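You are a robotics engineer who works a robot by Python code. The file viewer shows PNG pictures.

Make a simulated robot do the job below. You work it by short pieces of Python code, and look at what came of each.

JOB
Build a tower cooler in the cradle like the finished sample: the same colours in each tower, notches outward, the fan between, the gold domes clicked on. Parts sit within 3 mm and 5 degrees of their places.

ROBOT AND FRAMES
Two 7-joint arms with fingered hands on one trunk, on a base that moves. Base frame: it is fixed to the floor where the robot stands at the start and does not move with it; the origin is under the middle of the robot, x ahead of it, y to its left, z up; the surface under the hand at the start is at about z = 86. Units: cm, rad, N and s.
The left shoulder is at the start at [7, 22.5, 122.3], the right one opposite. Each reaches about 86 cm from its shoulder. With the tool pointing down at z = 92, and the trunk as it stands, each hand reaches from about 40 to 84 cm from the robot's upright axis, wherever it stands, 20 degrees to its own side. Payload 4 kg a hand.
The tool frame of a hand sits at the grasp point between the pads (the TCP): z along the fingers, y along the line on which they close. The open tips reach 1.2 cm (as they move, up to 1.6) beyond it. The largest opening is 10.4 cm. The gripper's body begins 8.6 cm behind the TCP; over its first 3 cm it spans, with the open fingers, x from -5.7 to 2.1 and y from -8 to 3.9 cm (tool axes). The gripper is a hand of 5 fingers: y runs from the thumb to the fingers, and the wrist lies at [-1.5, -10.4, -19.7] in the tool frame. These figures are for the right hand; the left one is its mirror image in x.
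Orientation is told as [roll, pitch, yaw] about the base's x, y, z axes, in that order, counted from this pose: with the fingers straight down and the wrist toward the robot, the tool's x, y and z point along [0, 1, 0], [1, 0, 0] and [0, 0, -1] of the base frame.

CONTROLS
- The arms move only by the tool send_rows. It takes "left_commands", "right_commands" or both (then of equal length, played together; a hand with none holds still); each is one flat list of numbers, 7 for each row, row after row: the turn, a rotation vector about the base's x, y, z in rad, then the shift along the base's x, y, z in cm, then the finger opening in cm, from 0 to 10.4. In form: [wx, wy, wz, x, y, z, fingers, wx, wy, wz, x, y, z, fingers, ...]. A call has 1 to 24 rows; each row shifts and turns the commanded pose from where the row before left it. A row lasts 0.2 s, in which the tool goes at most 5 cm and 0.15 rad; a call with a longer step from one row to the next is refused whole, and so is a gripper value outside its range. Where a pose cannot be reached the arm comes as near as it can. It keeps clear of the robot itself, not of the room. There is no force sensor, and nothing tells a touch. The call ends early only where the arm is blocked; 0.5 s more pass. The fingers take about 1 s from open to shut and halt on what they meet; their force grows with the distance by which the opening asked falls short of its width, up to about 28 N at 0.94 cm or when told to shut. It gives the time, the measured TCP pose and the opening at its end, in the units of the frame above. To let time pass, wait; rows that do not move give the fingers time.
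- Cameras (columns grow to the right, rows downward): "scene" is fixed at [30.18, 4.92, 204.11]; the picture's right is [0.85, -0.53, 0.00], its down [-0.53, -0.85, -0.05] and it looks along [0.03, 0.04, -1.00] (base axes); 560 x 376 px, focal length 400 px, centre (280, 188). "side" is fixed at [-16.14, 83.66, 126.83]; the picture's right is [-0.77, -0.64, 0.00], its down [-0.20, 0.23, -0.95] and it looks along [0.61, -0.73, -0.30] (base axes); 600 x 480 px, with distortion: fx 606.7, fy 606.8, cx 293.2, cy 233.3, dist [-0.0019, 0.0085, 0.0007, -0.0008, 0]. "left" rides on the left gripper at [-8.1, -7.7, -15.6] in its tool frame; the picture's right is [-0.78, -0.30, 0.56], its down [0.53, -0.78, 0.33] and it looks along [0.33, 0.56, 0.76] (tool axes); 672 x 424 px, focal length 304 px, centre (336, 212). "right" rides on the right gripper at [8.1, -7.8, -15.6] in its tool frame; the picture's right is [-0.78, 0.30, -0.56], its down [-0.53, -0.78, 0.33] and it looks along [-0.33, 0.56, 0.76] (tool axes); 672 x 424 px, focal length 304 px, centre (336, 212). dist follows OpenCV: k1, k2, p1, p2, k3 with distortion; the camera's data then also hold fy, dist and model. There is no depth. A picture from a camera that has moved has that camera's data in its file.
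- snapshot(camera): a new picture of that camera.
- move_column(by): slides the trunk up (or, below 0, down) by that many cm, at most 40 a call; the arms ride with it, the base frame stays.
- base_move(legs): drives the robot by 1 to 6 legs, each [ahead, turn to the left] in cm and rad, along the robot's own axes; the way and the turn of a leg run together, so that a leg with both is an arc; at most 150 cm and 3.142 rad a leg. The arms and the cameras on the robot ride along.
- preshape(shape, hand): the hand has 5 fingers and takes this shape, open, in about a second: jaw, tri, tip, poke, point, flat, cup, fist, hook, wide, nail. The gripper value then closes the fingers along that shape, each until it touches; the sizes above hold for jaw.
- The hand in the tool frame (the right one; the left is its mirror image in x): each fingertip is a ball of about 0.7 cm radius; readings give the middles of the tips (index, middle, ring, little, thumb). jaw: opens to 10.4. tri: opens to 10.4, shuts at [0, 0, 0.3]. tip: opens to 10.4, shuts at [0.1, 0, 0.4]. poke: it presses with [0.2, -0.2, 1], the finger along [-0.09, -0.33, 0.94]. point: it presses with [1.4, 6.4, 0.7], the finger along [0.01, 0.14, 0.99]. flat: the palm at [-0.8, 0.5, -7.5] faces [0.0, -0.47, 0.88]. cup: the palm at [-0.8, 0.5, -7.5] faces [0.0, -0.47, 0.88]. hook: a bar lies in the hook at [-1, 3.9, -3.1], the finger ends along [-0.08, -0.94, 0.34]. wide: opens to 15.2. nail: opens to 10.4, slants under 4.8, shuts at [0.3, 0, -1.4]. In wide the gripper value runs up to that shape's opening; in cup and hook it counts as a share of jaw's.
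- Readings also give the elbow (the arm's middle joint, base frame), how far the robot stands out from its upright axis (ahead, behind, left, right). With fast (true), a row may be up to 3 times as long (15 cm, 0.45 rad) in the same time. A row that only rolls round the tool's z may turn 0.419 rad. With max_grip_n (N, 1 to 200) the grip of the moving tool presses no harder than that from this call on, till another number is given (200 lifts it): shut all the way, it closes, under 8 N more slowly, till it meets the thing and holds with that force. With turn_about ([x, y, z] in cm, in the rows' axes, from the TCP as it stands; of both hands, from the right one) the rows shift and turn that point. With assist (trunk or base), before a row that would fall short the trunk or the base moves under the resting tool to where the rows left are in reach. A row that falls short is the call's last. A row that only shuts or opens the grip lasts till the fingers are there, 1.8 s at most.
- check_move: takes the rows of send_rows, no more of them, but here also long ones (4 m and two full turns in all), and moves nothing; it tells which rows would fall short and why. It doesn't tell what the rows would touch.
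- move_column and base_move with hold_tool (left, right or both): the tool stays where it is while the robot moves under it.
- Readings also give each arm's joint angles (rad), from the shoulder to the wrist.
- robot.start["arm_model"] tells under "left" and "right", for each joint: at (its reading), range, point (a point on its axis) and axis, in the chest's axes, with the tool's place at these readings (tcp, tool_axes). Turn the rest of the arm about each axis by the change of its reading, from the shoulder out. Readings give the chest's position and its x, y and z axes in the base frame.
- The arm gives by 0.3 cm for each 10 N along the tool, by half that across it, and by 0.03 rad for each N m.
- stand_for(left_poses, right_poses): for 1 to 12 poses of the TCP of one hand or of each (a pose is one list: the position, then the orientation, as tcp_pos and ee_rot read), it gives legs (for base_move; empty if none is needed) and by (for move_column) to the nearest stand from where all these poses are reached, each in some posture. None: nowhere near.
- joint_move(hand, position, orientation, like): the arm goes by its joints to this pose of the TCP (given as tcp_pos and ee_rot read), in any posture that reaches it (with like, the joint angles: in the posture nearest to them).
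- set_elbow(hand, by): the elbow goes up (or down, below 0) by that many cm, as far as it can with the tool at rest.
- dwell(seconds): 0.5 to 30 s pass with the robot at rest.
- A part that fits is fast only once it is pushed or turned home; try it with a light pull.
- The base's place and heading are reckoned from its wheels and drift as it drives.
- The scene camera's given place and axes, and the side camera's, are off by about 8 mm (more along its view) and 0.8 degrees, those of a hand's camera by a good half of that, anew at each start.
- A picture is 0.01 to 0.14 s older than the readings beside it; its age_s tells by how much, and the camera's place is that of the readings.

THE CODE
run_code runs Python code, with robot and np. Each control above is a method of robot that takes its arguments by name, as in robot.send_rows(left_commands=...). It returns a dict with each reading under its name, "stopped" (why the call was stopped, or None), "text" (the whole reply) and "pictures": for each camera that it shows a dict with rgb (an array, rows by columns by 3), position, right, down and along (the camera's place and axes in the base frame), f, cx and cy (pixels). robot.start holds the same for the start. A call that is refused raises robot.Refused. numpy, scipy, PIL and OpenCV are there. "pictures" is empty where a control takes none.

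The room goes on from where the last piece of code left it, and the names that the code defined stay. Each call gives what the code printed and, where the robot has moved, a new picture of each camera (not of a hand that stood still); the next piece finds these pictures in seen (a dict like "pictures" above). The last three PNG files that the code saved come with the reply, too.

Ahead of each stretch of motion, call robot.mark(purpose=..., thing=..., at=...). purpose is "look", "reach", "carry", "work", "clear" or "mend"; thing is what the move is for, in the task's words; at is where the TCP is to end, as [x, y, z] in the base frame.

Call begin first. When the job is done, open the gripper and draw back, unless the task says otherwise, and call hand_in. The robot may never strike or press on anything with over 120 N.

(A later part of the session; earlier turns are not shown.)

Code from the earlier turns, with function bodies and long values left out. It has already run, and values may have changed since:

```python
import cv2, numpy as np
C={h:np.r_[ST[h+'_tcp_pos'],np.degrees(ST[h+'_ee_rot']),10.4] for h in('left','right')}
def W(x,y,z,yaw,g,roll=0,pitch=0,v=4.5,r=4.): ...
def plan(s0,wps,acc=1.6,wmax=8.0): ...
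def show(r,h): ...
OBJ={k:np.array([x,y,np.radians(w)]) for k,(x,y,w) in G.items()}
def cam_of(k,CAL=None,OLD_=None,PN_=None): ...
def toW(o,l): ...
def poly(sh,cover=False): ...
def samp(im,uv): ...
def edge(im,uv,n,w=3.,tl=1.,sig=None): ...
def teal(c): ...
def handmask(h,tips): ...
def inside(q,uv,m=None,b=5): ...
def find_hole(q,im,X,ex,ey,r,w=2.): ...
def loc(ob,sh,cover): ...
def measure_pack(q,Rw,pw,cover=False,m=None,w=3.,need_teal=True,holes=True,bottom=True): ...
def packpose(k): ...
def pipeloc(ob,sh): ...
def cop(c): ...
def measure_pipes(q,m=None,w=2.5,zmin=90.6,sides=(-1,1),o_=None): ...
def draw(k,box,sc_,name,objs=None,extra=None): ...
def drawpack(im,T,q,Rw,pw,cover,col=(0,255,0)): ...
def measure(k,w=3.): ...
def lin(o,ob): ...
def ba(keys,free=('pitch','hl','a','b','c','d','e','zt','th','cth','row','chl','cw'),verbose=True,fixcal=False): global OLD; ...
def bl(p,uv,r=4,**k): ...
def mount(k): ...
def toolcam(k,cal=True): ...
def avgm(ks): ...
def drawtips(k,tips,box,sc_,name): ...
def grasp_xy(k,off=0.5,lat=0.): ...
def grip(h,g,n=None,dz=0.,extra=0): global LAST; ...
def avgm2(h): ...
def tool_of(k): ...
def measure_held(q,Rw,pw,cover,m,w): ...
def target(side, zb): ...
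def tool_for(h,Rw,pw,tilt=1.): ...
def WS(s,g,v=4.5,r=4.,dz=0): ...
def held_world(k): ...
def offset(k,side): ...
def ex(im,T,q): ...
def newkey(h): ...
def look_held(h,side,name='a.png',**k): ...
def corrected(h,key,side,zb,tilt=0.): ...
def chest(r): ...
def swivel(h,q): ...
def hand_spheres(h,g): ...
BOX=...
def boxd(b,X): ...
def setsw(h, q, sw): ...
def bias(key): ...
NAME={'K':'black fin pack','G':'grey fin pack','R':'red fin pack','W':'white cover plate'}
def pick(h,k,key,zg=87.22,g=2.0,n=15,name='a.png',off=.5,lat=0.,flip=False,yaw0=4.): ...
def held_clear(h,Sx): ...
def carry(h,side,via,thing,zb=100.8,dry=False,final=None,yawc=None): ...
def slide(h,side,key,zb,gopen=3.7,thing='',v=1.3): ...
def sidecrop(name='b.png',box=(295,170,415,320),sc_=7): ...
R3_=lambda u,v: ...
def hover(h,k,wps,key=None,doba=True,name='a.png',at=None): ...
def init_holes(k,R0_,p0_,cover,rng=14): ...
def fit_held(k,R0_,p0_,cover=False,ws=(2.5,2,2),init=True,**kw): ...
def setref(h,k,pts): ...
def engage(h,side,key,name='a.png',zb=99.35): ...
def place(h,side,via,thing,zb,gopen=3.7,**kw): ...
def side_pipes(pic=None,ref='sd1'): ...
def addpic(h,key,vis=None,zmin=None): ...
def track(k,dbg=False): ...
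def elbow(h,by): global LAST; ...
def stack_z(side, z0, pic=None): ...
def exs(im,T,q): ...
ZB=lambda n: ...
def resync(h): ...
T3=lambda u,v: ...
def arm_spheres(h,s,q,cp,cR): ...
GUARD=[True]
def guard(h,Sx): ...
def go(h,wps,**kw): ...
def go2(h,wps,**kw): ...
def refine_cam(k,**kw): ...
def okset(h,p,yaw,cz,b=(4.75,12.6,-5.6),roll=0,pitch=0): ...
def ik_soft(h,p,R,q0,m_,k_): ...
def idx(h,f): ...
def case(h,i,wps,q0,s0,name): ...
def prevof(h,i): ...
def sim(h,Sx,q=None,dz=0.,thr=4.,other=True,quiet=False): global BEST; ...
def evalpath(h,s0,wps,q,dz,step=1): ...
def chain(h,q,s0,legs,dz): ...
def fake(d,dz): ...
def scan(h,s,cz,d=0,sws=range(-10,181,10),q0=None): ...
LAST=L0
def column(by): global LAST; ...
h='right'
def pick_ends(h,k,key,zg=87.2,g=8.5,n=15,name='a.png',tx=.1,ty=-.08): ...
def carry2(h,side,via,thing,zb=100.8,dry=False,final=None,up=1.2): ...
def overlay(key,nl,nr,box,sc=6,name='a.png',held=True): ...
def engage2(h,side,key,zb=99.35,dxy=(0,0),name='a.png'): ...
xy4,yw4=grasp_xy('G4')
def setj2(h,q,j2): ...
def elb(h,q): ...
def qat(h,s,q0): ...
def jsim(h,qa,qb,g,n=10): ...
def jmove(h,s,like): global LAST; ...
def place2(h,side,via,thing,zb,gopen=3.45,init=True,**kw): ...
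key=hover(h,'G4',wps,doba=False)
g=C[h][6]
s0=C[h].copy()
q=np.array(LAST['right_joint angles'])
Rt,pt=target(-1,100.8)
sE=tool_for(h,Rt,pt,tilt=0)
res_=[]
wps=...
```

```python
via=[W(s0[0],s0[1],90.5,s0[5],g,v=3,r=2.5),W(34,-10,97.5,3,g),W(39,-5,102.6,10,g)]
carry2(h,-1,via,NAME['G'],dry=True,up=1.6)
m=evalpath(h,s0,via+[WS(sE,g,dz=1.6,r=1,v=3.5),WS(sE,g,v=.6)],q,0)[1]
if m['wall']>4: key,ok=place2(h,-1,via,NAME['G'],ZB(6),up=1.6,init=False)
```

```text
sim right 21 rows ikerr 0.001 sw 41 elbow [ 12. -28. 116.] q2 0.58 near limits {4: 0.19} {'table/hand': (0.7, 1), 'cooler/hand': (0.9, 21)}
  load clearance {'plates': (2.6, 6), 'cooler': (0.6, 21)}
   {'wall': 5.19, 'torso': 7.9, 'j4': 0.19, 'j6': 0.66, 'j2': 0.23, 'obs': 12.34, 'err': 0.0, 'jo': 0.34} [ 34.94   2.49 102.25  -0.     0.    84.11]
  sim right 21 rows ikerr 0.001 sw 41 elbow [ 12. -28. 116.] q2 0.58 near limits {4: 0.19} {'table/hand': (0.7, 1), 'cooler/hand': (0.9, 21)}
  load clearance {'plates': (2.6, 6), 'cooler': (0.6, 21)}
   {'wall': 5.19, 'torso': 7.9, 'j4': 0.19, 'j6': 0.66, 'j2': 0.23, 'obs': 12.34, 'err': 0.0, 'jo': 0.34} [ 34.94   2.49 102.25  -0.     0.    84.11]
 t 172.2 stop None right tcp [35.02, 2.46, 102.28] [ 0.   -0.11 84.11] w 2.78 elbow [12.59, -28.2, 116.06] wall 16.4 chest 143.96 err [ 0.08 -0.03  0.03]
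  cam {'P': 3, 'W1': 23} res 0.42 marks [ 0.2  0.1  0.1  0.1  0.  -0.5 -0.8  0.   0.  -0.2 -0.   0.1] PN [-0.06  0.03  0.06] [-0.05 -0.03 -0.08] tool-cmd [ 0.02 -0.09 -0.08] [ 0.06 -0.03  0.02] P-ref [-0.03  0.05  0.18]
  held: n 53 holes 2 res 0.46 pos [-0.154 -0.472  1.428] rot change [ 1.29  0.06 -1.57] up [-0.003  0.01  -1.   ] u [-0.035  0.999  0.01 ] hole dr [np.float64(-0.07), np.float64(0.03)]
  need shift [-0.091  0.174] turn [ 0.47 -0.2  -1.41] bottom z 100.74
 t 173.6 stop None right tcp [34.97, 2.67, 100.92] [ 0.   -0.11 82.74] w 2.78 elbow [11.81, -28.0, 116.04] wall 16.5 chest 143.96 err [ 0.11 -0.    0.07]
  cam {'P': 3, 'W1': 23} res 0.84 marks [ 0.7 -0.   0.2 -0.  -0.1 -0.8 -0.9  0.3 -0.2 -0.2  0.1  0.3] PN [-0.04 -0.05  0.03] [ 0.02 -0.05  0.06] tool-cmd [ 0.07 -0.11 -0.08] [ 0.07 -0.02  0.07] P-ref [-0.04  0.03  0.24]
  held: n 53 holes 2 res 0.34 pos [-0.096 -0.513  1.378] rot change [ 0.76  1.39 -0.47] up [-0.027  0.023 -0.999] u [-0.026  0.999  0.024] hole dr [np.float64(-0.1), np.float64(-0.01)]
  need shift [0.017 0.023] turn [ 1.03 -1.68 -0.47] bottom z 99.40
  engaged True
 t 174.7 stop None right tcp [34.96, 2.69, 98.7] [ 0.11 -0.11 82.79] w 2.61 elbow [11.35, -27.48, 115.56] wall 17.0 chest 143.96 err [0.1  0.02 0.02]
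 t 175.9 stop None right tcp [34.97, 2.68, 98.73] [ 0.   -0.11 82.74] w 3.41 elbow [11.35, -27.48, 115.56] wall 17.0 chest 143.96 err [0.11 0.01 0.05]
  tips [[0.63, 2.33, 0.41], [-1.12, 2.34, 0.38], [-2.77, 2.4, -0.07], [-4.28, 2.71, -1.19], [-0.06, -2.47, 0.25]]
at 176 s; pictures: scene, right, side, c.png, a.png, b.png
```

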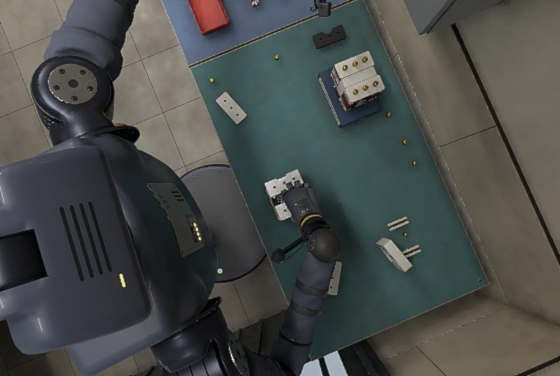

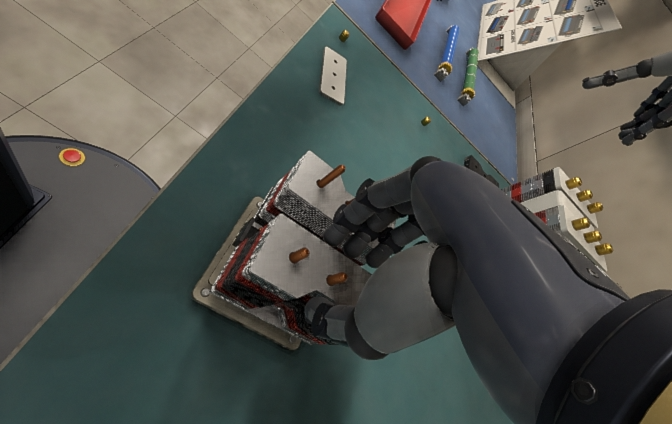

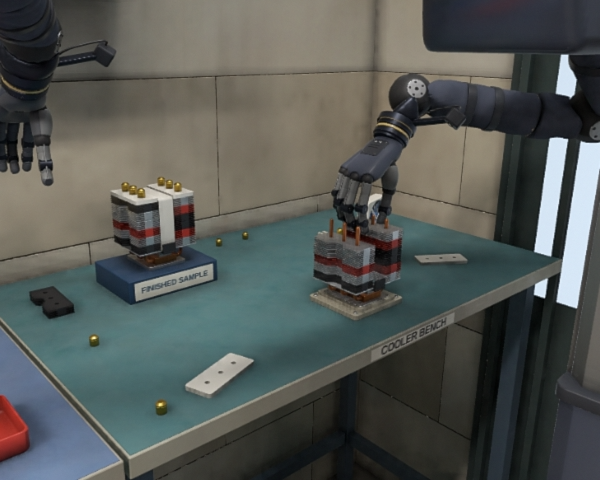

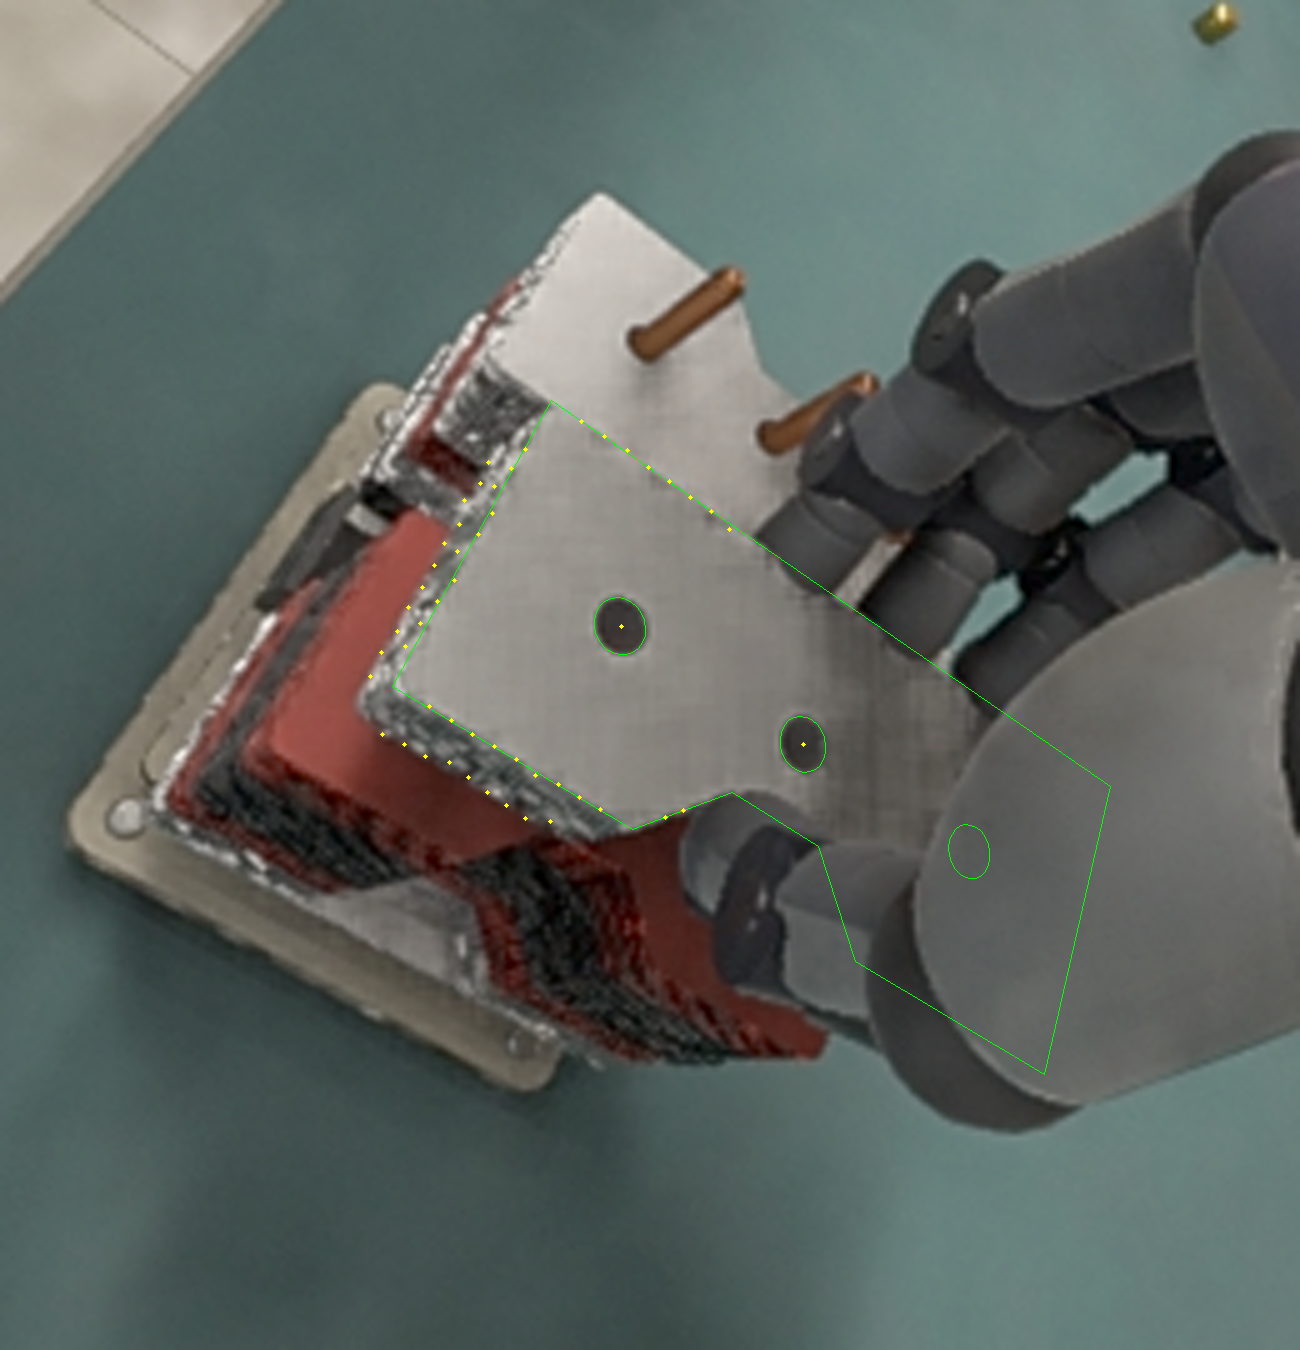

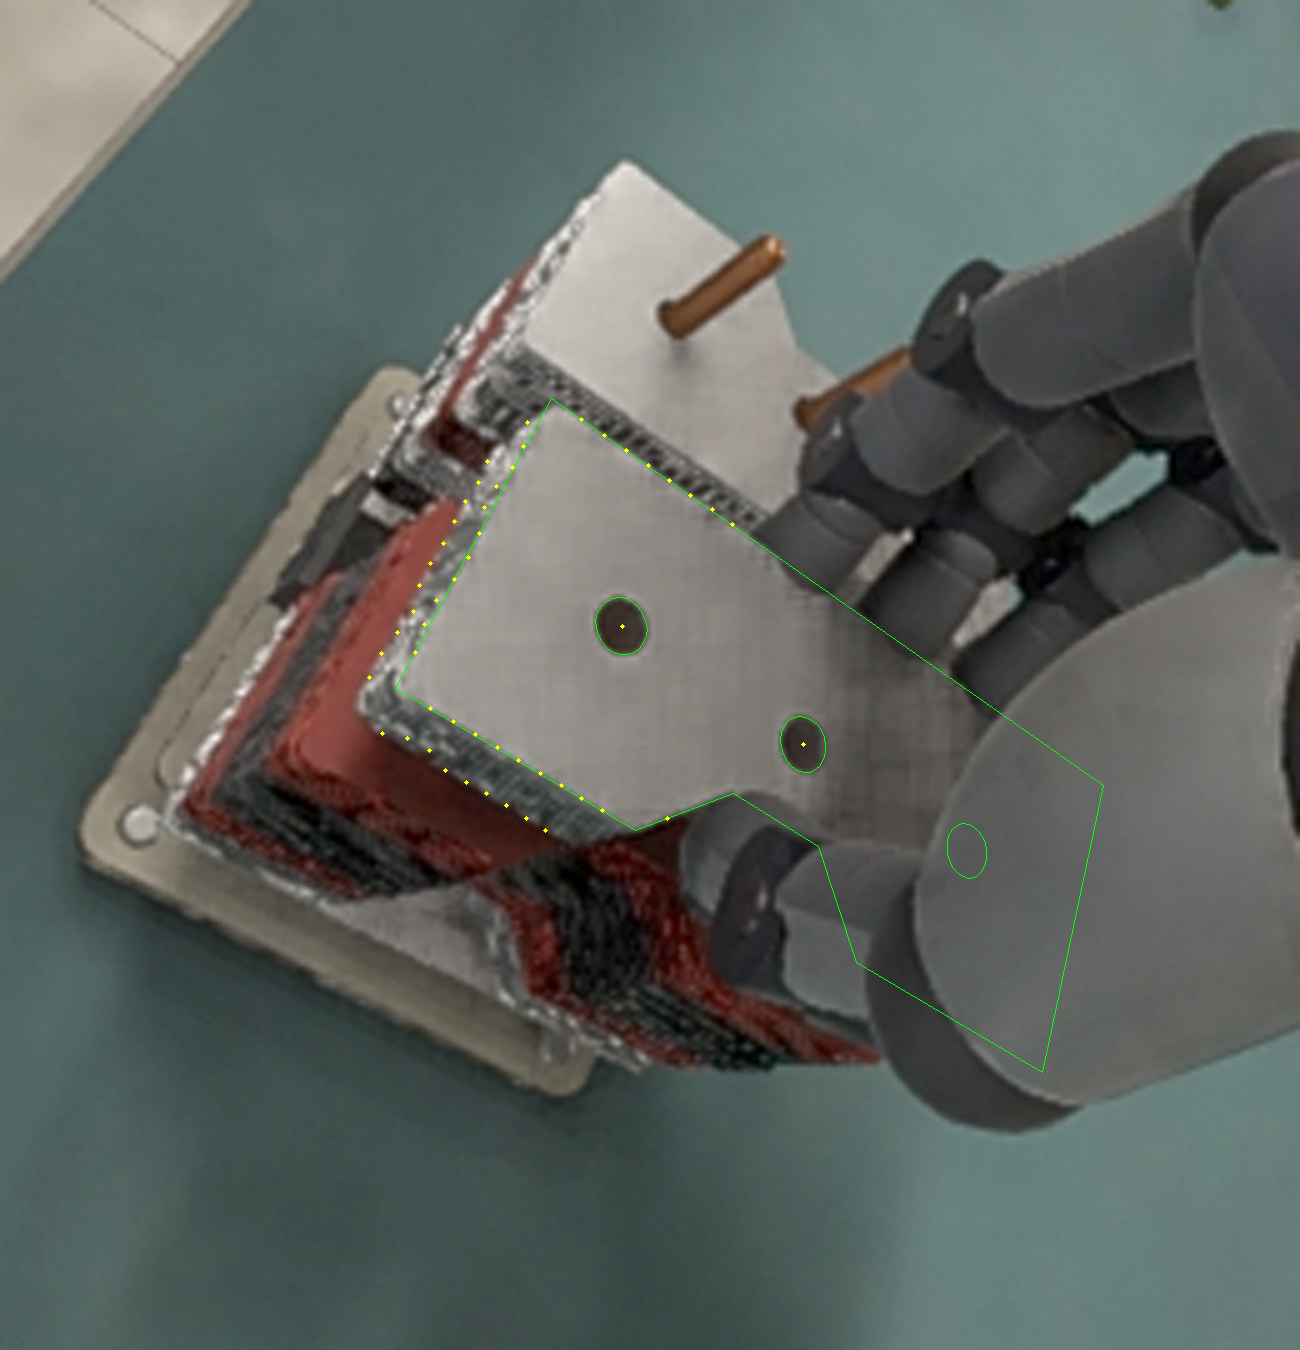

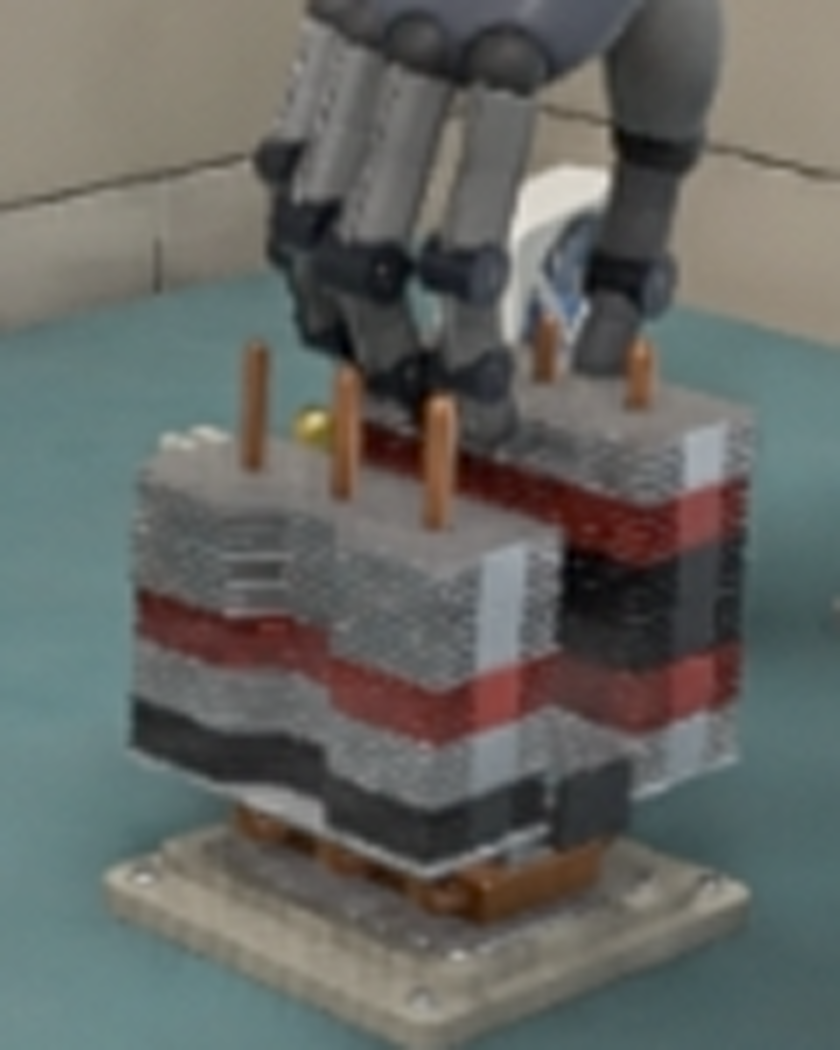

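```python
BOX['plates']=((35.55,5.45,91),(4.95,5.55,7.5),-9.6)
s0=C[h].copy();q=np.array(LAST['right_joint angles']);o=OBJ['W2'];print(o,np.degrees(o[2]))
xw=o[:2];yww=48.
for via in([W(35,-6,101.5,60,5)],[W(36,-6,101.5,45,5)],[W(37,-8,100,45,5)]):
    chain(h,q,s0,[('W2',[W(s0[0],s0[1],102.6,s0[5],3.45,v=3,r=1.8)]+via+[W(*xw,93.5,yww,5,r=2.5),W(*xw,91,yww,5,v=2)]),('down',[W(*xw,86.9,yww,5)]),
        ('place',[W(*xw,91,yww,4),W(36,-6,101.5,55,4),W(35,2.1,103.4,80.4,4),W(35,2.1,99.6,80.4,4)]),
        ('fan',[W(35,2.1,103,80.4,4),W(47,-12,103,88,8),W(51.6,-24.3,100,97,10.4),W(51.6,-24.3,94.6,97,10.4)])],0)
```

```text
[ 33.681 -21.703  -0.725] -41.540058548165796
   W2 11 {'wall': -4.28, 'torso': 10.94, 'j4': 0.29, 'j6': 0.7, 'j2': 0.58, 'obs': 12.49, 'err': 0.0, 'jo': 0.7} sw 83
   down 4 {'wall': -3.17, 'torso': 24.36, 'j4': 0.73, 'j6': 1.32, 'j2': 0.83, 'obs': 12.8, 'err': 0.0, 'jo': 0.74} sw 81
   place 12 {'wall': -3.39, 'torso': 10.71, 'j4': 0.29, 'j6': 0.74, 'j2': 0.61, 'obs': 12.71, 'err': 0.0, 'jo': 0.75} sw 43
   fan 13 {'wall': 2.25, 'torso': 11.93, 'j4': 0.36, 'j6': 0.45, 'j2': 0.61, 'obs': 11.53, 'err': 0.0, 'jo': 1.13} sw 56
   W2 13 {'wall': -4.76, 'torso': 10.53, 'j4': 0.26, 'j6': 0.7, 'j2': 0.58, 'obs': 12.45, 'err': 0.0, 'jo': 0.71} sw 86
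   down 4 {'wall': -3.73, 'torso': 24.86, 'j4': 0.73, 'j6': 1.35, 'j2': 0.86, 'obs': 12.8, 'err': 0.0, 'jo': 0.75} sw 83
   place 12 {'wall': -3.96, 'torso': 10.71, 'j4': 0.29, 'j6': 0.75, 'j2': 0.62, 'obs': 12.71, 'err': 0.0, 'jo': 0.76} sw 44
   fan 13 {'wall': 1.99, 'torso': 11.93, 'j4': 0.36, 'j6': 0.46, 'j2': 0.63, 'obs': 11.53, 'err': 0.0, 'jo': 1.13} sw 57
   W2 13 {'wall': -4.47, 'torso': 11.18, 'j4': 0.31, 'j6': 0.71, 'j2': 0.58, 'obs': 12.4, 'err': 0.0, 'jo': 0.71} sw 85
   down 4 {'wall': -3.49, 'torso': 24.64, 'j4': 0.73, 'j6': 1.34, 'j2': 0.85, 'obs': 12.8, 'err': 0.0, 'jo': 0.75} sw 82
   place 12 {'wall': -3.71, 'torso': 10.71, 'j4': 0.29, 'j6': 0.75, 'j2': 0.62, 'obs': 12.71, 'err': 0.0, 'jo': 0.75} sw 44
   fan 13 {'wall': 2.1, 'torso': 11.93, 'j4': 0.36, 'j6': 0.46, 'j2': 0.62, 'obs': 11.53, 'err': 0.0, 'jo': 1.13} sw 56
at 176 s; pictures: none, as the robot has not moved
```

```python
mid=W(35,-4,103.2,76,5)
qa=chain(h,q,s0,[('mid',[W(s0[0],s0[1],103,s0[5],3.45,v=3,r=1.8),mid])],0)
sW=np.array([*xw,93,0,0,48.46,5])
for j2 in(.2,.3,.4):
    qb=setj2(h,qat(h,sW,qa),j2);print(j2,qb.round(2),elb(h,qb).round(0))
    chain(h,qb,sW,[('down',[W(*xw,86.9,yww,5)]),
        ('place',[W(*xw,91,yww,4),W(36,-6,101.5,55,4),W(35,2.1,103.4,80.4,4),W(35,2.1,99.6,80.4,4)]),
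        ('fan',[W(35,2.1,103,80.4,4),W(47,-12,103,88,8),W(51.6,-24.3,100,97,10.4),W(51.6,-24.3,94.6,97,10.4)])],0)
qb=setj2(h,qat(h,sW,qa),.33);jsim(h,qa,qb,5,8)
```

```text
mid 5 {'wall': 0.87, 'torso': 11.21, 'j4': 0.31, 'j6': 0.7, 'j2': 0.58, 'obs': 12.48, 'err': 0.0, 'jo': 1.14} sw 52
0.2 [-0.34  0.21  0.42  1.86  0.94 -1.43 -1.3 ] [ -0. -17. 113.]
   down 4 {'wall': 9.34, 'torso': 12.08, 'j4': 0.68, 'j6': 0.59, 'j2': 0.18, 'obs': 12.8, 'err': 0.0, 'jo': 0.82} sw 28
   place 12 {'wall': 9.37, 'torso': 7.91, 'j4': 0.29, 'j6': 0.27, 'j2': 0.05, 'obs': 12.71, 'err': 0.0, 'jo': 0.81} sw 3
   fan 13 {'wall': 7.66, 'torso': 8.41, 'j4': 0.36, 'j6': 0.22, 'j2': 0.08, 'obs': 11.53, 'err': 0.0, 'jo': 0.97} sw 36
0.3 [-0.38  0.3   0.35  1.86  1.   -1.34 -1.24] [ -1. -20. 114.]
   down 4 {'wall': 9.34, 'torso': 13.54, 'j4': 0.68, 'j6': 0.68, 'j2': 0.27, 'obs': 12.8, 'err': 0.0, 'jo': 0.78} sw 35
   place 12 {'wall': 9.37, 'torso': 9.01, 'j4': 0.29, 'j6': 0.33, 'j2': 0.17, 'obs': 12.71, 'err': 0.0, 'jo': 0.77} sw 9
   fan 13 {'wall': 7.43, 'torso': 9.42, 'j4': 0.36, 'j6': 0.25, 'j2': 0.17, 'obs': 11.53, 'err': 0.0, 'jo': 0.99} sw 37
0.4 [-0.41  0.4   0.27  1.86  1.06 -1.25 -1.18] [ -2. -23. 116.]
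   down 4 {'wall': 8.98, 'torso': 15.18, 'j4': 0.68, 'j6': 0.77, 'j2': 0.36, 'obs': 12.8, 'err': 0.0, 'jo': 0.74} sw 43
   place 12 {'wall': 9.37, 'torso': 10.12, 'j4': 0.29, 'j6': 0.41, 'j2': 0.26, 'obs': 12.71, 'err': 0.0, 'jo': 0.75} sw 16
   fan 13 {'wall': 7.1, 'torso': 10.53, 'j4': 0.36, 'j6': 0.26, 'j2': 0.26, 'obs': 11.53, 'err': 0.0, 'jo': 1.02} sw 38
   [ 35.   -4.  103.2  -0.    0.   76. ] elbow [  9. -32. 119.] {'cooler': 2.8, 'plates': 3.6, 'rwall': 4.2, 'ribs': 0.9}
   [ 36.7  -5.3 102.7  -1.3  -1.   73.3] elbow [  8. -31. 118.] {'cooler': 3.3, 'plates': 3.4, 'rwall': 5.4, 'ribs': 2.0}
   [ 38.   -7.  102.   -2.2  -1.8  70.3] elbow [  7. -30. 117.] {'cooler': 4.5, 'plates': 3.7, 'ribs': 3.1}
   [ 38.9  -9.1 101.   -2.7  -2.3  67.1] elbow [  5. -28. 117.] {'plates': 4.8, 'ribs': 4.3}
   [ 39.2 -11.4  99.8  -2.8  -2.5  63.6] elbow [  4. -27. 116.] {'ribs': 5.6}
   [ 38.8 -13.9  98.4  -2.6  -2.4  60. ] elbow [  3. -26. 115.] {}
   [ 37.8 -16.5  96.7  -2.   -1.9  56.2] elbow [  1. -24. 115.] {}
   [ 36.1 -19.1  94.9  -1.1  -1.1  52.4] elbow [ -0. -22. 115.] {}
   [ 33.7 -21.7  93.    0.   -0.   48.5] elbow [ -2. -21. 115.] {'table': 5.9}
at 176 s; pictures: none, as the robot has not moved
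```

```python
for zt in(103.,104.):
    qa=chain(h,q,s0,[('up',[W(s0[0],s0[1],zt,s0[5],3.45,v=3,r=1.8)])],0)
    qb=setj2(h,qat(h,sW,qa),.45);jsim(h,qa,qb,3.45,10)
chain(h,qb,sW,[('down',[W(*xw,86.9,yww,5)]),
        ('place',[W(*xw,91,yww,4),W(36,-6,101.5,55,4),W(35,2.1,103.4,80.4,4),W(35,2.1,99.6,80.4,4)]),
        ('fan',[W(35,2.1,103,80.4,4),W(47,-12,103,88,8),W(51.6,-24.3,100,97,10.4),W(51.6,-24.3,94.6,97,10.4)])],0)
```

```text
up 4 {'wall': 5.78, 'torso': 11.0, 'j4': 0.34, 'j6': 0.68, 'j2': 0.58, 'obs': 12.18, 'err': 0.0, 'jo': 1.22} sw 41
   [ 34.9   2.7 103.   -0.    0.   82.7] elbow [ 12. -28. 116.] {'cooler': 1.7, 'plates': 3.4, 'ribs': 5.8}
   [ 36.    1.3 102.4   0.1  -1.1  79.7] elbow [ 11. -28. 116.] {'cooler': 1.1, 'plates': 2.8, 'ribs': 6.0}
   [ 36.9  -0.3 101.6   0.2  -2.   76.6] elbow [ 10. -27. 116.] {'cooler': 0.4, 'plates': 2.1}
   [ 37.6  -2.2 100.7   0.3  -2.7  73.3] elbow [  8. -27. 115.] {'cooler': 0.3, 'plates': 1.2}
   [38.  -4.4 99.7  0.5 -3.1 69.9] elbow [  7. -27. 115.] {'cooler': 1.7, 'plates': 0.9}
   [38.2 -6.8 98.7  0.6 -3.3 66.5] elbow [  5. -26. 115.] {'cooler': 4.0, 'plates': 2.3}
   [38.  -9.5 97.5  0.7 -3.2 62.9] elbow [  4. -26. 115.] {'plates': 4.5}
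   [ 37.5 -12.3  96.4   0.7  -2.8  59.4] elbow [  2. -25. 115.] {}
   [ 36.6 -15.3  95.2   0.6  -2.1  55.7] elbow [  1. -25. 116.] {}
   [ 35.4 -18.4  94.1   0.4  -1.2  52.1] elbow [ -1. -25. 116.] {}
   [ 33.7 -21.7  93.    0.   -0.   48.5] elbow [ -2. -24. 116.] {'table': 5.9}
   up 4 {'wall': 5.76, 'torso': 10.55, 'j4': 0.32, 'j6': 0.65, 'j2': 0.58, 'obs': 12.3, 'err': 0.0, 'jo': 1.22} sw 41
   [ 34.8   2.7 104.   -0.    0.   82.7] elbow [ 13. -28. 116.] {'cooler': 2.7, 'plates': 4.4, 'ribs': 5.8}
   [ 36.    1.3 103.3   0.1  -1.2  79.7] elbow [ 11. -28. 116.] {'cooler': 2.0, 'plates': 3.7, 'ribs': 5.9}
   [ 36.9  -0.3 102.4   0.2  -2.2  76.6] elbow [ 10. -27. 116.] {'cooler': 1.2, 'plates': 2.9}
   [ 37.7  -2.1 101.5   0.4  -2.9  73.4] elbow [  8. -27. 115.] {'cooler': 0.6, 'plates': 2.0}
   [ 38.1  -4.3 100.4   0.5  -3.3  70. ] elbow [  7. -27. 115.] {'cooler': 1.9, 'plates': 1.3}
   [38.3 -6.7 99.2  0.7 -3.5 66.5] elbow [  5. -26. 115.] {'cooler': 3.9, 'plates': 2.5}
   [38.1 -9.4 98.   0.7 -3.4 63. ] elbow [  4. -26. 115.] {'plates': 4.5}
   [ 37.6 -12.2  96.7   0.8  -3.   59.4] elbow [  2. -25. 115.] {}
   [ 36.7 -15.2  95.4   0.7  -2.3  55.8] elbow [  1. -25. 116.] {}
   [ 35.4 -18.4  94.2   0.4  -1.3  52.1] elbow [ -1. -25. 116.] {}
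   [ 33.7 -21.7  93.   -0.   -0.   48.5] elbow [ -2. -24. 116.] {'table': 5.9}
   down 4 {'wall': 7.54, 'torso': 16.04, 'j4': 0.68, 'j6': 0.82, 'j2': 0.4, 'obs': 12.8, 'err': 0.0, 'jo': 0.73} sw 46
   place 12 {'wall': 8.29, 'torso': 10.61, 'j4': 0.29, 'j6': 0.44, 'j2': 0.31, 'obs': 12.71, 'err': 0.0, 'jo': 0.74} sw 19
   fan 13 {'wall': 6.82, 'torso': 10.98, 'j4': 0.36, 'j6': 0.27, 'j2': 0.31, 'obs': 11.53, 'err': 0.0, 'jo': 1.04} sw 39
at 176 s; pictures: none, as the robot has not moved
```

```python
def shape(h,name):
    global LAST
    r=robot.preshape(shape=name,hand=h);LAST=r;C[h][6]=10.4;show(r,h);print('  tips',r[h+'_fingertips']);return r
go(h,[W(s0[0],s0[1],103,s0[5],3.45,v=3)])
robot.mark(purpose='reach',thing=NAME['W'],at=[*map(float,xw),87.])
elbow(h,-5)
shape(h,'tri')
s0=C[h].copy();q=np.array(LAST['right_joint angles'])
wps=[W(35,-6,102,65,8),W(*xw,93.5,48.46,5.2,r=2.5),W(*xw,90.5,48.46,5.2,v=2)]
sim(h,plan(s0,wps));print(evalpath(h,s0,wps,q,0))
```

```text
t 177.1 stop None right tcp [34.98, 2.59, 103.17] [ 0.   -0.11 82.74] w 3.48 elbow [12.61, -28.06, 116.05] wall 16.6 chest 143.96 err [ 0.12 -0.08  0.17]
 t 178.3 stop None right tcp [34.86, 2.78, 103.16] [ 0.11 -0.17 82.74] w 3.48 elbow [7.44, -15.32, 111.2] wall 28.4 chest 144.01 err [-0.    0.11  0.16]
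  swivel 10
 t 179.2 stop None right tcp [35.1, 2.58, 103.22] [ 0.   -0.11 82.74] w 10.3 elbow [7.56, -15.39, 111.22] wall 28.3 chest 144.01 err [ 0.24 -0.09  0.22]
  tips [[0.92, 5.85, 0.26], [-0.91, 5.8, 0.43], [-2.43, -0.67, -5.03], [-3.73, -0.9, -5.84], [0.02, -5.84, 0.12]]
  sim right 10 rows ikerr 0.000 sw 36 elbow [ -1. -20. 114.] q2 0.29 near limits {} {'cooler/hand': (0.9, 3), 'plates/hand': (2.2, 4), 'table/hand': (3.4, 10)}
(array([-0.368,  0.295,  0.32 ,  1.782,  0.998, -1.288, -1.29 ]), {'wall': 9.33, 'torso': 9.11, 'j4': 0.3, 'j6': 0.32, 'j2': 0.18, 'obs': 15.86, 'err': 0.0, 'jo': 0.77}, 10)
at 179 s; pictures: scene, right, side
```

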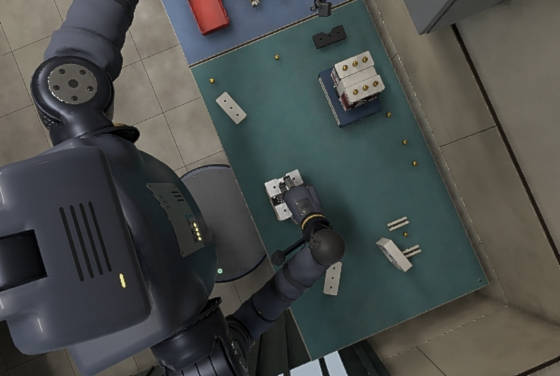

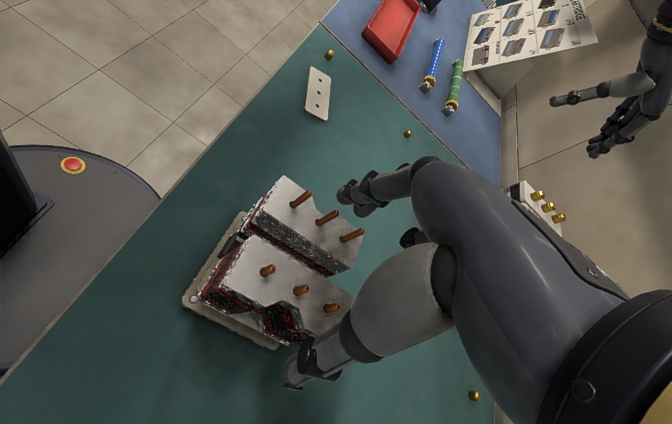

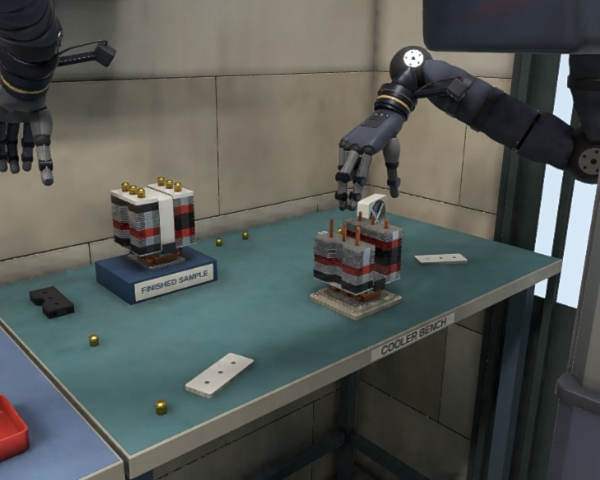

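```python
print(np.degrees(OBJ['W1'][2]))
for yww,v1,v2 in((-41.54,W(38,-9,102,20,8),W(39,-7,102,15,4)),(138.46,W(35,-6,102,100,8),W(35,-6,102,100,4))):
    print(yww)
    chain(h,q,s0,[('W2',[v1,W(*xw,93.5,yww,5,r=2.5),W(*xw,90.5,yww,5,v=2)]),('down',[W(*xw,86.9,yww,5)]),
        ('place',[W(*xw,91,yww,4),v2,W(35,2.1,103.4,80.4,4),W(35,2.1,99.6,80.4,4)]),
        ('fan',[W(35,2.1,103,80.4,4),W(47,-12,103,88,8),W(51.6,-24.3,100,97,10.4),W(51.6,-24.3,94.6,97,10.4)])],0)
_=scan(h,[*xw,86.9,0,0,138.46,5],144)
```

```text
9.673052399469958
-41.54
   W2 20 {'wall': 16.05, 'torso': 3.97, 'j4': 0.21, 'j6': 0.32, 'j2': -0.22, 'obs': 10.59, 'err': 0.0, 'jo': 0.65} sw -4
   down 3 {'wall': 16.05, 'torso': 4.72, 'j4': 0.52, 'j6': 1.13, 'j2': -0.15, 'obs': 8.58, 'err': 0.0, 'jo': 0.66} sw -1
   place 20 {'wall': 7.1, 'torso': 5.08, 'j4': 0.21, 'j6': 0.63, 'j2': -0.12, 'obs': 9.02, 'err': 0.0, 'jo': 0.62} sw 35
   fan 13 {'wall': 3.88, 'torso': 11.97, 'j4': 0.37, 'j6': 0.39, 'j2': 0.51, 'obs': 11.53, 'err': 0.0, 'jo': 1.12} sw 50
138.46
   W2 11 {'wall': 1.35, 'torso': 9.44, 'j4': 0.35, 'j6': 0.23, 'j2': 0.19, 'obs': 11.48, 'err': 0.0, 'jo': 0.76} sw 61
   down 3 {'wall': 2.22, 'torso': 21.05, 'j4': 1.07, 'j6': 0.29, 'j2': 0.67, 'obs': 9.13, 'err': 0.0, 'jo': 0.68} sw 61
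   place 12 {'wall': 1.84, 'torso': 11.55, 'j4': 0.35, 'j6': 0.29, 'j2': 0.4, 'obs': 9.69, 'err': 0.0, 'jo': 0.7} sw 26
   fan 13 {'wall': 5.73, 'torso': 11.95, 'j4': 0.37, 'j6': 0.32, 'j2': 0.4, 'obs': 11.53, 'err': 0.0, 'jo': 1.08} sw 43
    (-135, -1) [ 1.28 -0.1   2.54  1.33 -1.94 -1.09  2.67] wall 9 torso 21
    (-120, -1) [ 1.19 -0.21  2.33  1.33 -1.74 -1.23  2.63] wall 9 torso 19
    (-105, -1) [ 1.12 -0.26  2.19  1.33 -1.62 -1.33  2.62] wall 9 torso 18
    (-90, -1) [ 0.84 -0.37  1.73  1.33 -1.26 -1.62  2.66] wall 9 torso 13
    (-60, -1) [ 0.62 -0.37  1.37  1.33 -0.98 -1.82  2.75] wall 9 torso 9
    (-45, -1) [ 0.43 -0.3   1.04  1.33 -0.67 -1.98  2.9 ] wall 9 torso 8
    (30, -1) [ 0.08  0.36 -0.03  1.33  0.73 -1.95 -2.52] wall 9 torso 15
    (45, -1) [ 0.09  0.48 -0.2   1.33  0.91 -1.86 -2.43] wall 8 torso 18
    (60, -1) [ 0.13  0.6  -0.39  1.33  1.09 -1.75 -2.36] wall 5 torso 20
    (75, -1) [ 0.23  0.73 -0.66  1.33  1.3  -1.6  -2.3 ] wall 2 torso 22
    (90, -1) [ 0.46  0.86 -1.1   1.33  1.56 -1.38 -2.27] wall -1 torso 25
    (105, -1) [ 0.72  0.91 -1.53  1.33  1.79 -1.2  -2.28] wall -1 torso 27
    (120, -1) [ 0.99  0.88 -1.96  1.33  2.03 -1.03 -2.35] wall -0 torso 28
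    (135, -1) [ 1.16  0.81 -2.28  1.33  2.27 -0.91 -2.45] wall 1 torso 28
    (150, -1) [ 1.28  0.71 -2.53  1.33  2.52 -0.81 -2.58] wall 4 torso 28
    (-135, 1) [ 1.28 -0.1   2.53  1.33  1.2   1.09 -0.47] wall 9 torso 21
    (-120, 1) [ 1.16 -0.23  2.28  1.33  1.44  1.27 -0.52] wall 9 torso 18
    (-105, 1) [ 1.04 -0.31  2.06  1.33  1.62  1.41 -0.52] wall 9 torso 16
    (-90, 1) [ 0.96 -0.34  1.92  1.33  1.73  1.51 -0.51] wall 9 torso 15
    (-60, 1) [ 0.65 -0.37  1.41  1.33  2.13  1.8  -0.4 ] wall 9 torso 10
    (-45, 1) [ 0.43 -0.3   1.05  1.33  2.46  1.97 -0.24] wall 9 torso 8
    (30, 1) [ 0.08  0.37 -0.05  1.33 -2.39  1.94  0.63] wall 9 torso 16
    (45, 1) [ 0.09  0.47 -0.19  1.33 -2.24  1.86  0.71] wall 8 torso 17
    (60, 1) [ 0.22  0.72 -0.63  1.33 -1.87  1.61  0.84] wall 2 torso 22
    (75, 1) [ 0.25  0.75 -0.71  1.33 -1.81  1.57  0.85] wall 2 torso 23
    (90, 1) [ 0.41  0.85 -1.01  1.33 -1.63  1.42  0.88] wall -0 torso 25
    (105, 1) [ 0.83  0.9  -1.71  1.33 -1.26  1.13  0.84] wall -1 torso 27
    (120, 1) [ 1.03  0.87 -2.03  1.33 -1.06  1.    0.77] wall -0 torso 28
    (135, 1) [ 1.25  0.74 -2.46  1.34 -0.71  0.84  0.61] wall 3 torso 28
    (150, 1) [ 1.28  0.71 -2.54  1.33 -0.62  0.81  0.56] wall 4 torso 28
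at 179 s; pictures: none, as the robot has not moved
```

```python
yww=-41.54
_gx=grasp_xy
def grasp_xy(k,off=.5,lat=0.): return _gx(k,0. if k[0]=='W' else off,lat)
wps=[W(38,-9,102,20,8),W(*xw,93,yww,5.2,r=2.5),W(*xw,90,yww,5.2,v=2)]
sim(h,plan(s0,wps))
GUARD[0]=True
key=hover(h,'W2',wps,doba=False);print(LAST['right_joint angles'],LAST['right_fingertips'],bias(key))
```

```text
sim right 20 rows ikerr 0.001 sw -5 elbow [ -3.  -4. 114.] q2 -0.19 near limits {2: 0.16} {'cooler/hand': (1.3, 5), 'plates/hand': (2.8, 6), 'torso/elbow': (3.9, 17), 'table/hand': (2.9, 20)}
 t 183.7 stop None right tcp [33.62, -21.62, 90.17] [  0.06   0.   -41.71] w 5.19 elbow [-5.81, -16.04, 115.34] wall 25.7 chest 143.99 err [-0.06  0.08  0.17]
  cam {'W2': 24} res 0.39 marks None PN [ 0.01 -0.01  0.  ] [0.06 0.11 0.11] tool-cmd [-0.01  0.24  0.11] [-0.01  0.01 -0.18] P-ref [0.01 0.01 0.07]
[-0.531, 0.225, -0.033, 2.004, -0.326, -1.018, 0.927] [[0.89, 3.26, 0.36], [-0.89, 3.34, 0.4], [-2.57, -0.72, -5.48], [-3.72, -0.8, -6.2], [0.05, -3.36, 0.38]] (array([-0.01 ,  0.236,  0.113]), array([-0.012,  0.015, -0.185]))
at 184 s; pictures: scene, right, side, a.png
```

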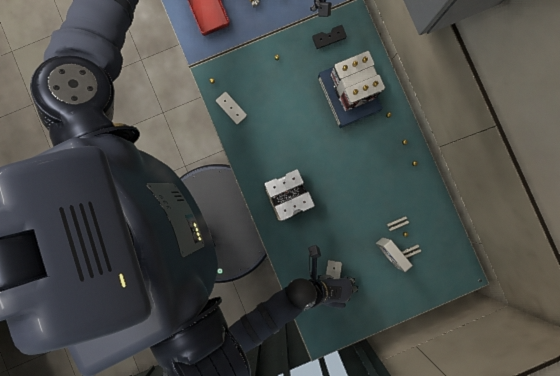

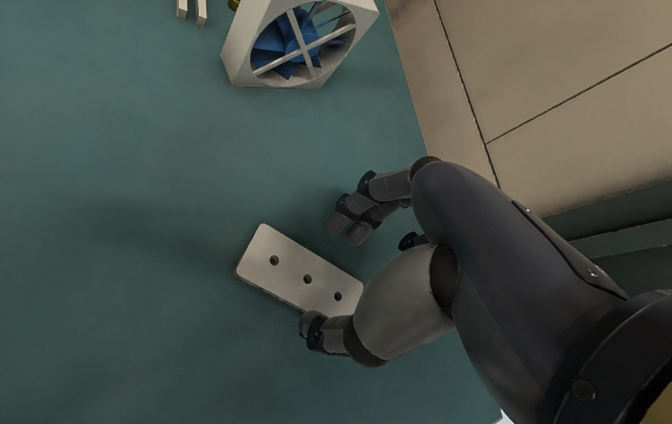

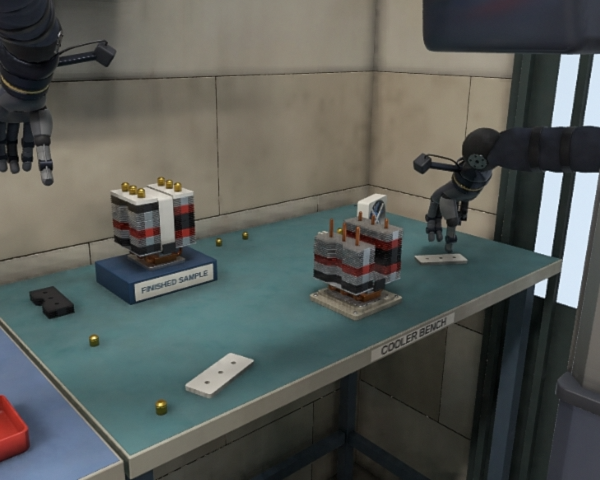

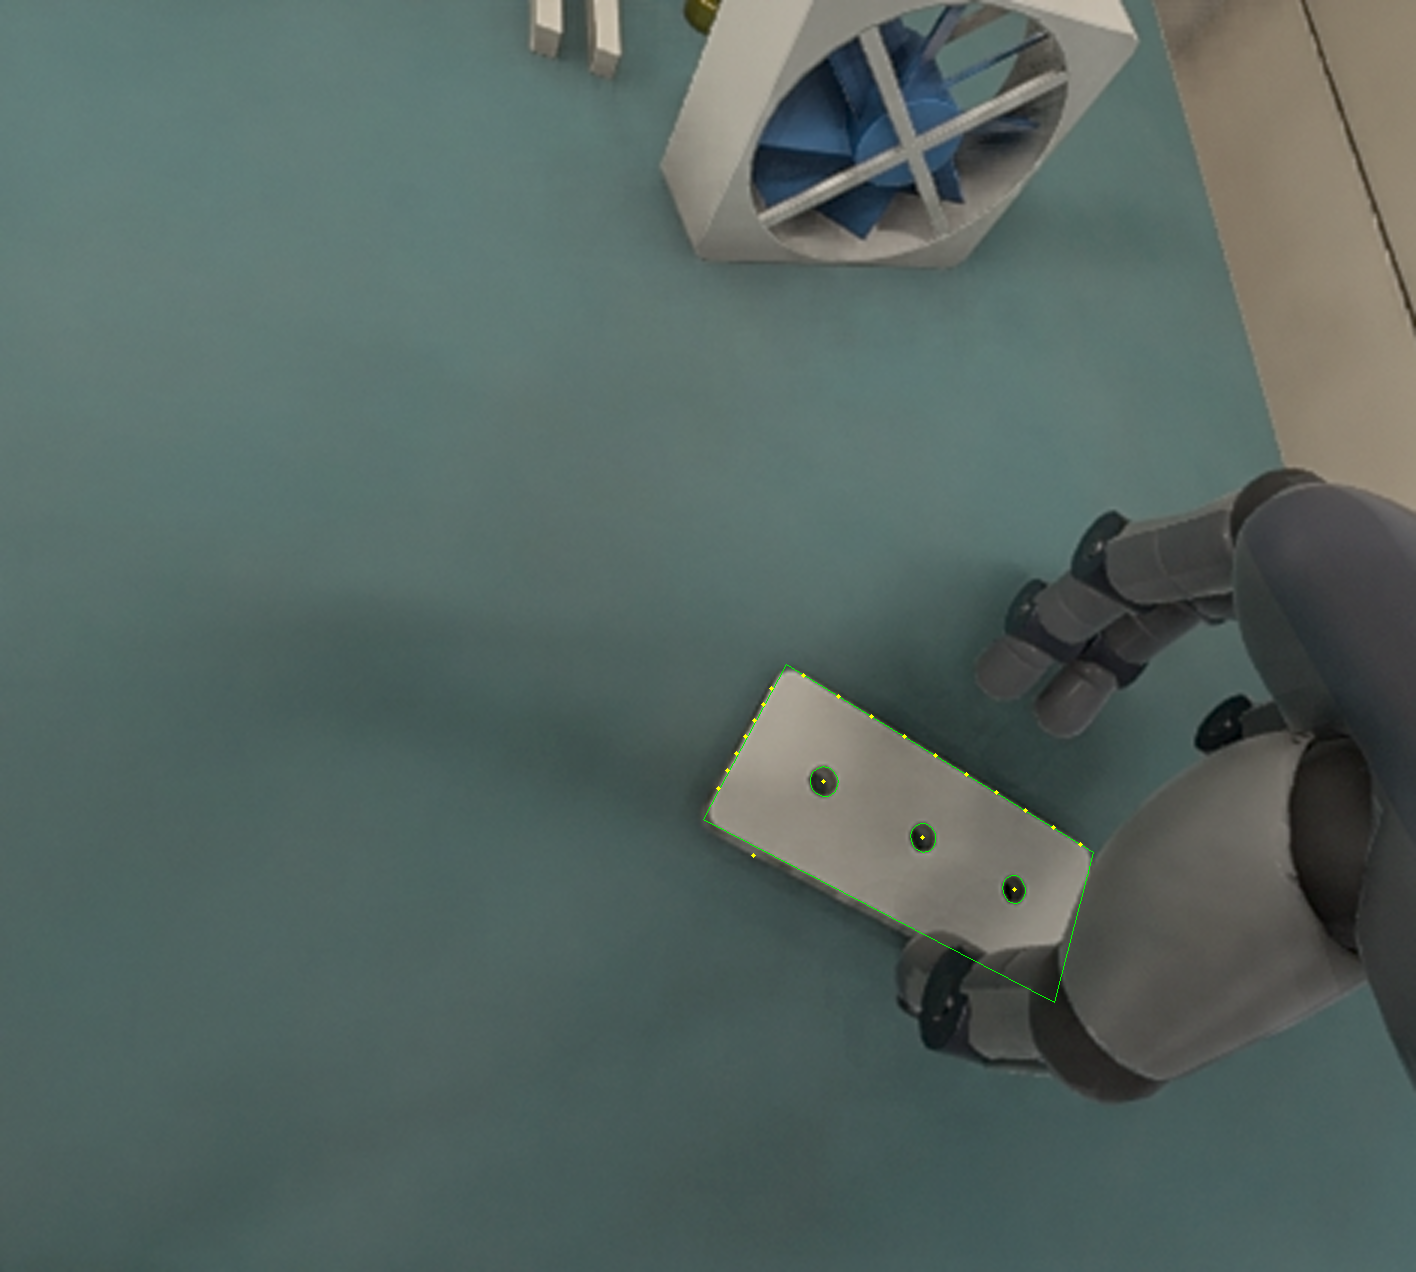

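```python
kW2=key
k2=pick(h,'W2',key,zg=86.88,g=3.1,n=10,yaw0=0.)
print(tool_of(k2)[1])
```

```text
t 185.1 stop None right tcp [33.72, -21.96, 87.25] [  0.52  -0.17 -41.65] w 4.09 elbow [-5.2, -15.88, 114.83] wall 25.9 chest 143.96 err [ 0.03 -0.02  0.48]
  tips [[0.77, 2.62, 0.41], [-0.94, 2.37, 0.33], [-2.57, -0.72, -5.48], [-3.72, -0.8, -6.2], [-0.2, -3.14, 0.32]]
  cam {} res -1.00 marks None PN [0. 0. 0.] [0. 0. 0.] tool-cmd [0.08 0.18 0.24] [ 0.19 -0.22 -0.34] P-ref [0. 0. 0.]
  held: n 66 holes 2 res 0.12 pos [ 0.056 -0.332  1.147] rot change [0.48 0.11 0.39] up [ 0.003  0.009 -1.   ] u [-0.011  1.     0.009] hole dr [np.float64(0.02), np.float64(0.04)]
[ 33.775 -21.758  87.004]
at 185 s; pictures: scene, right, side, a.png
```

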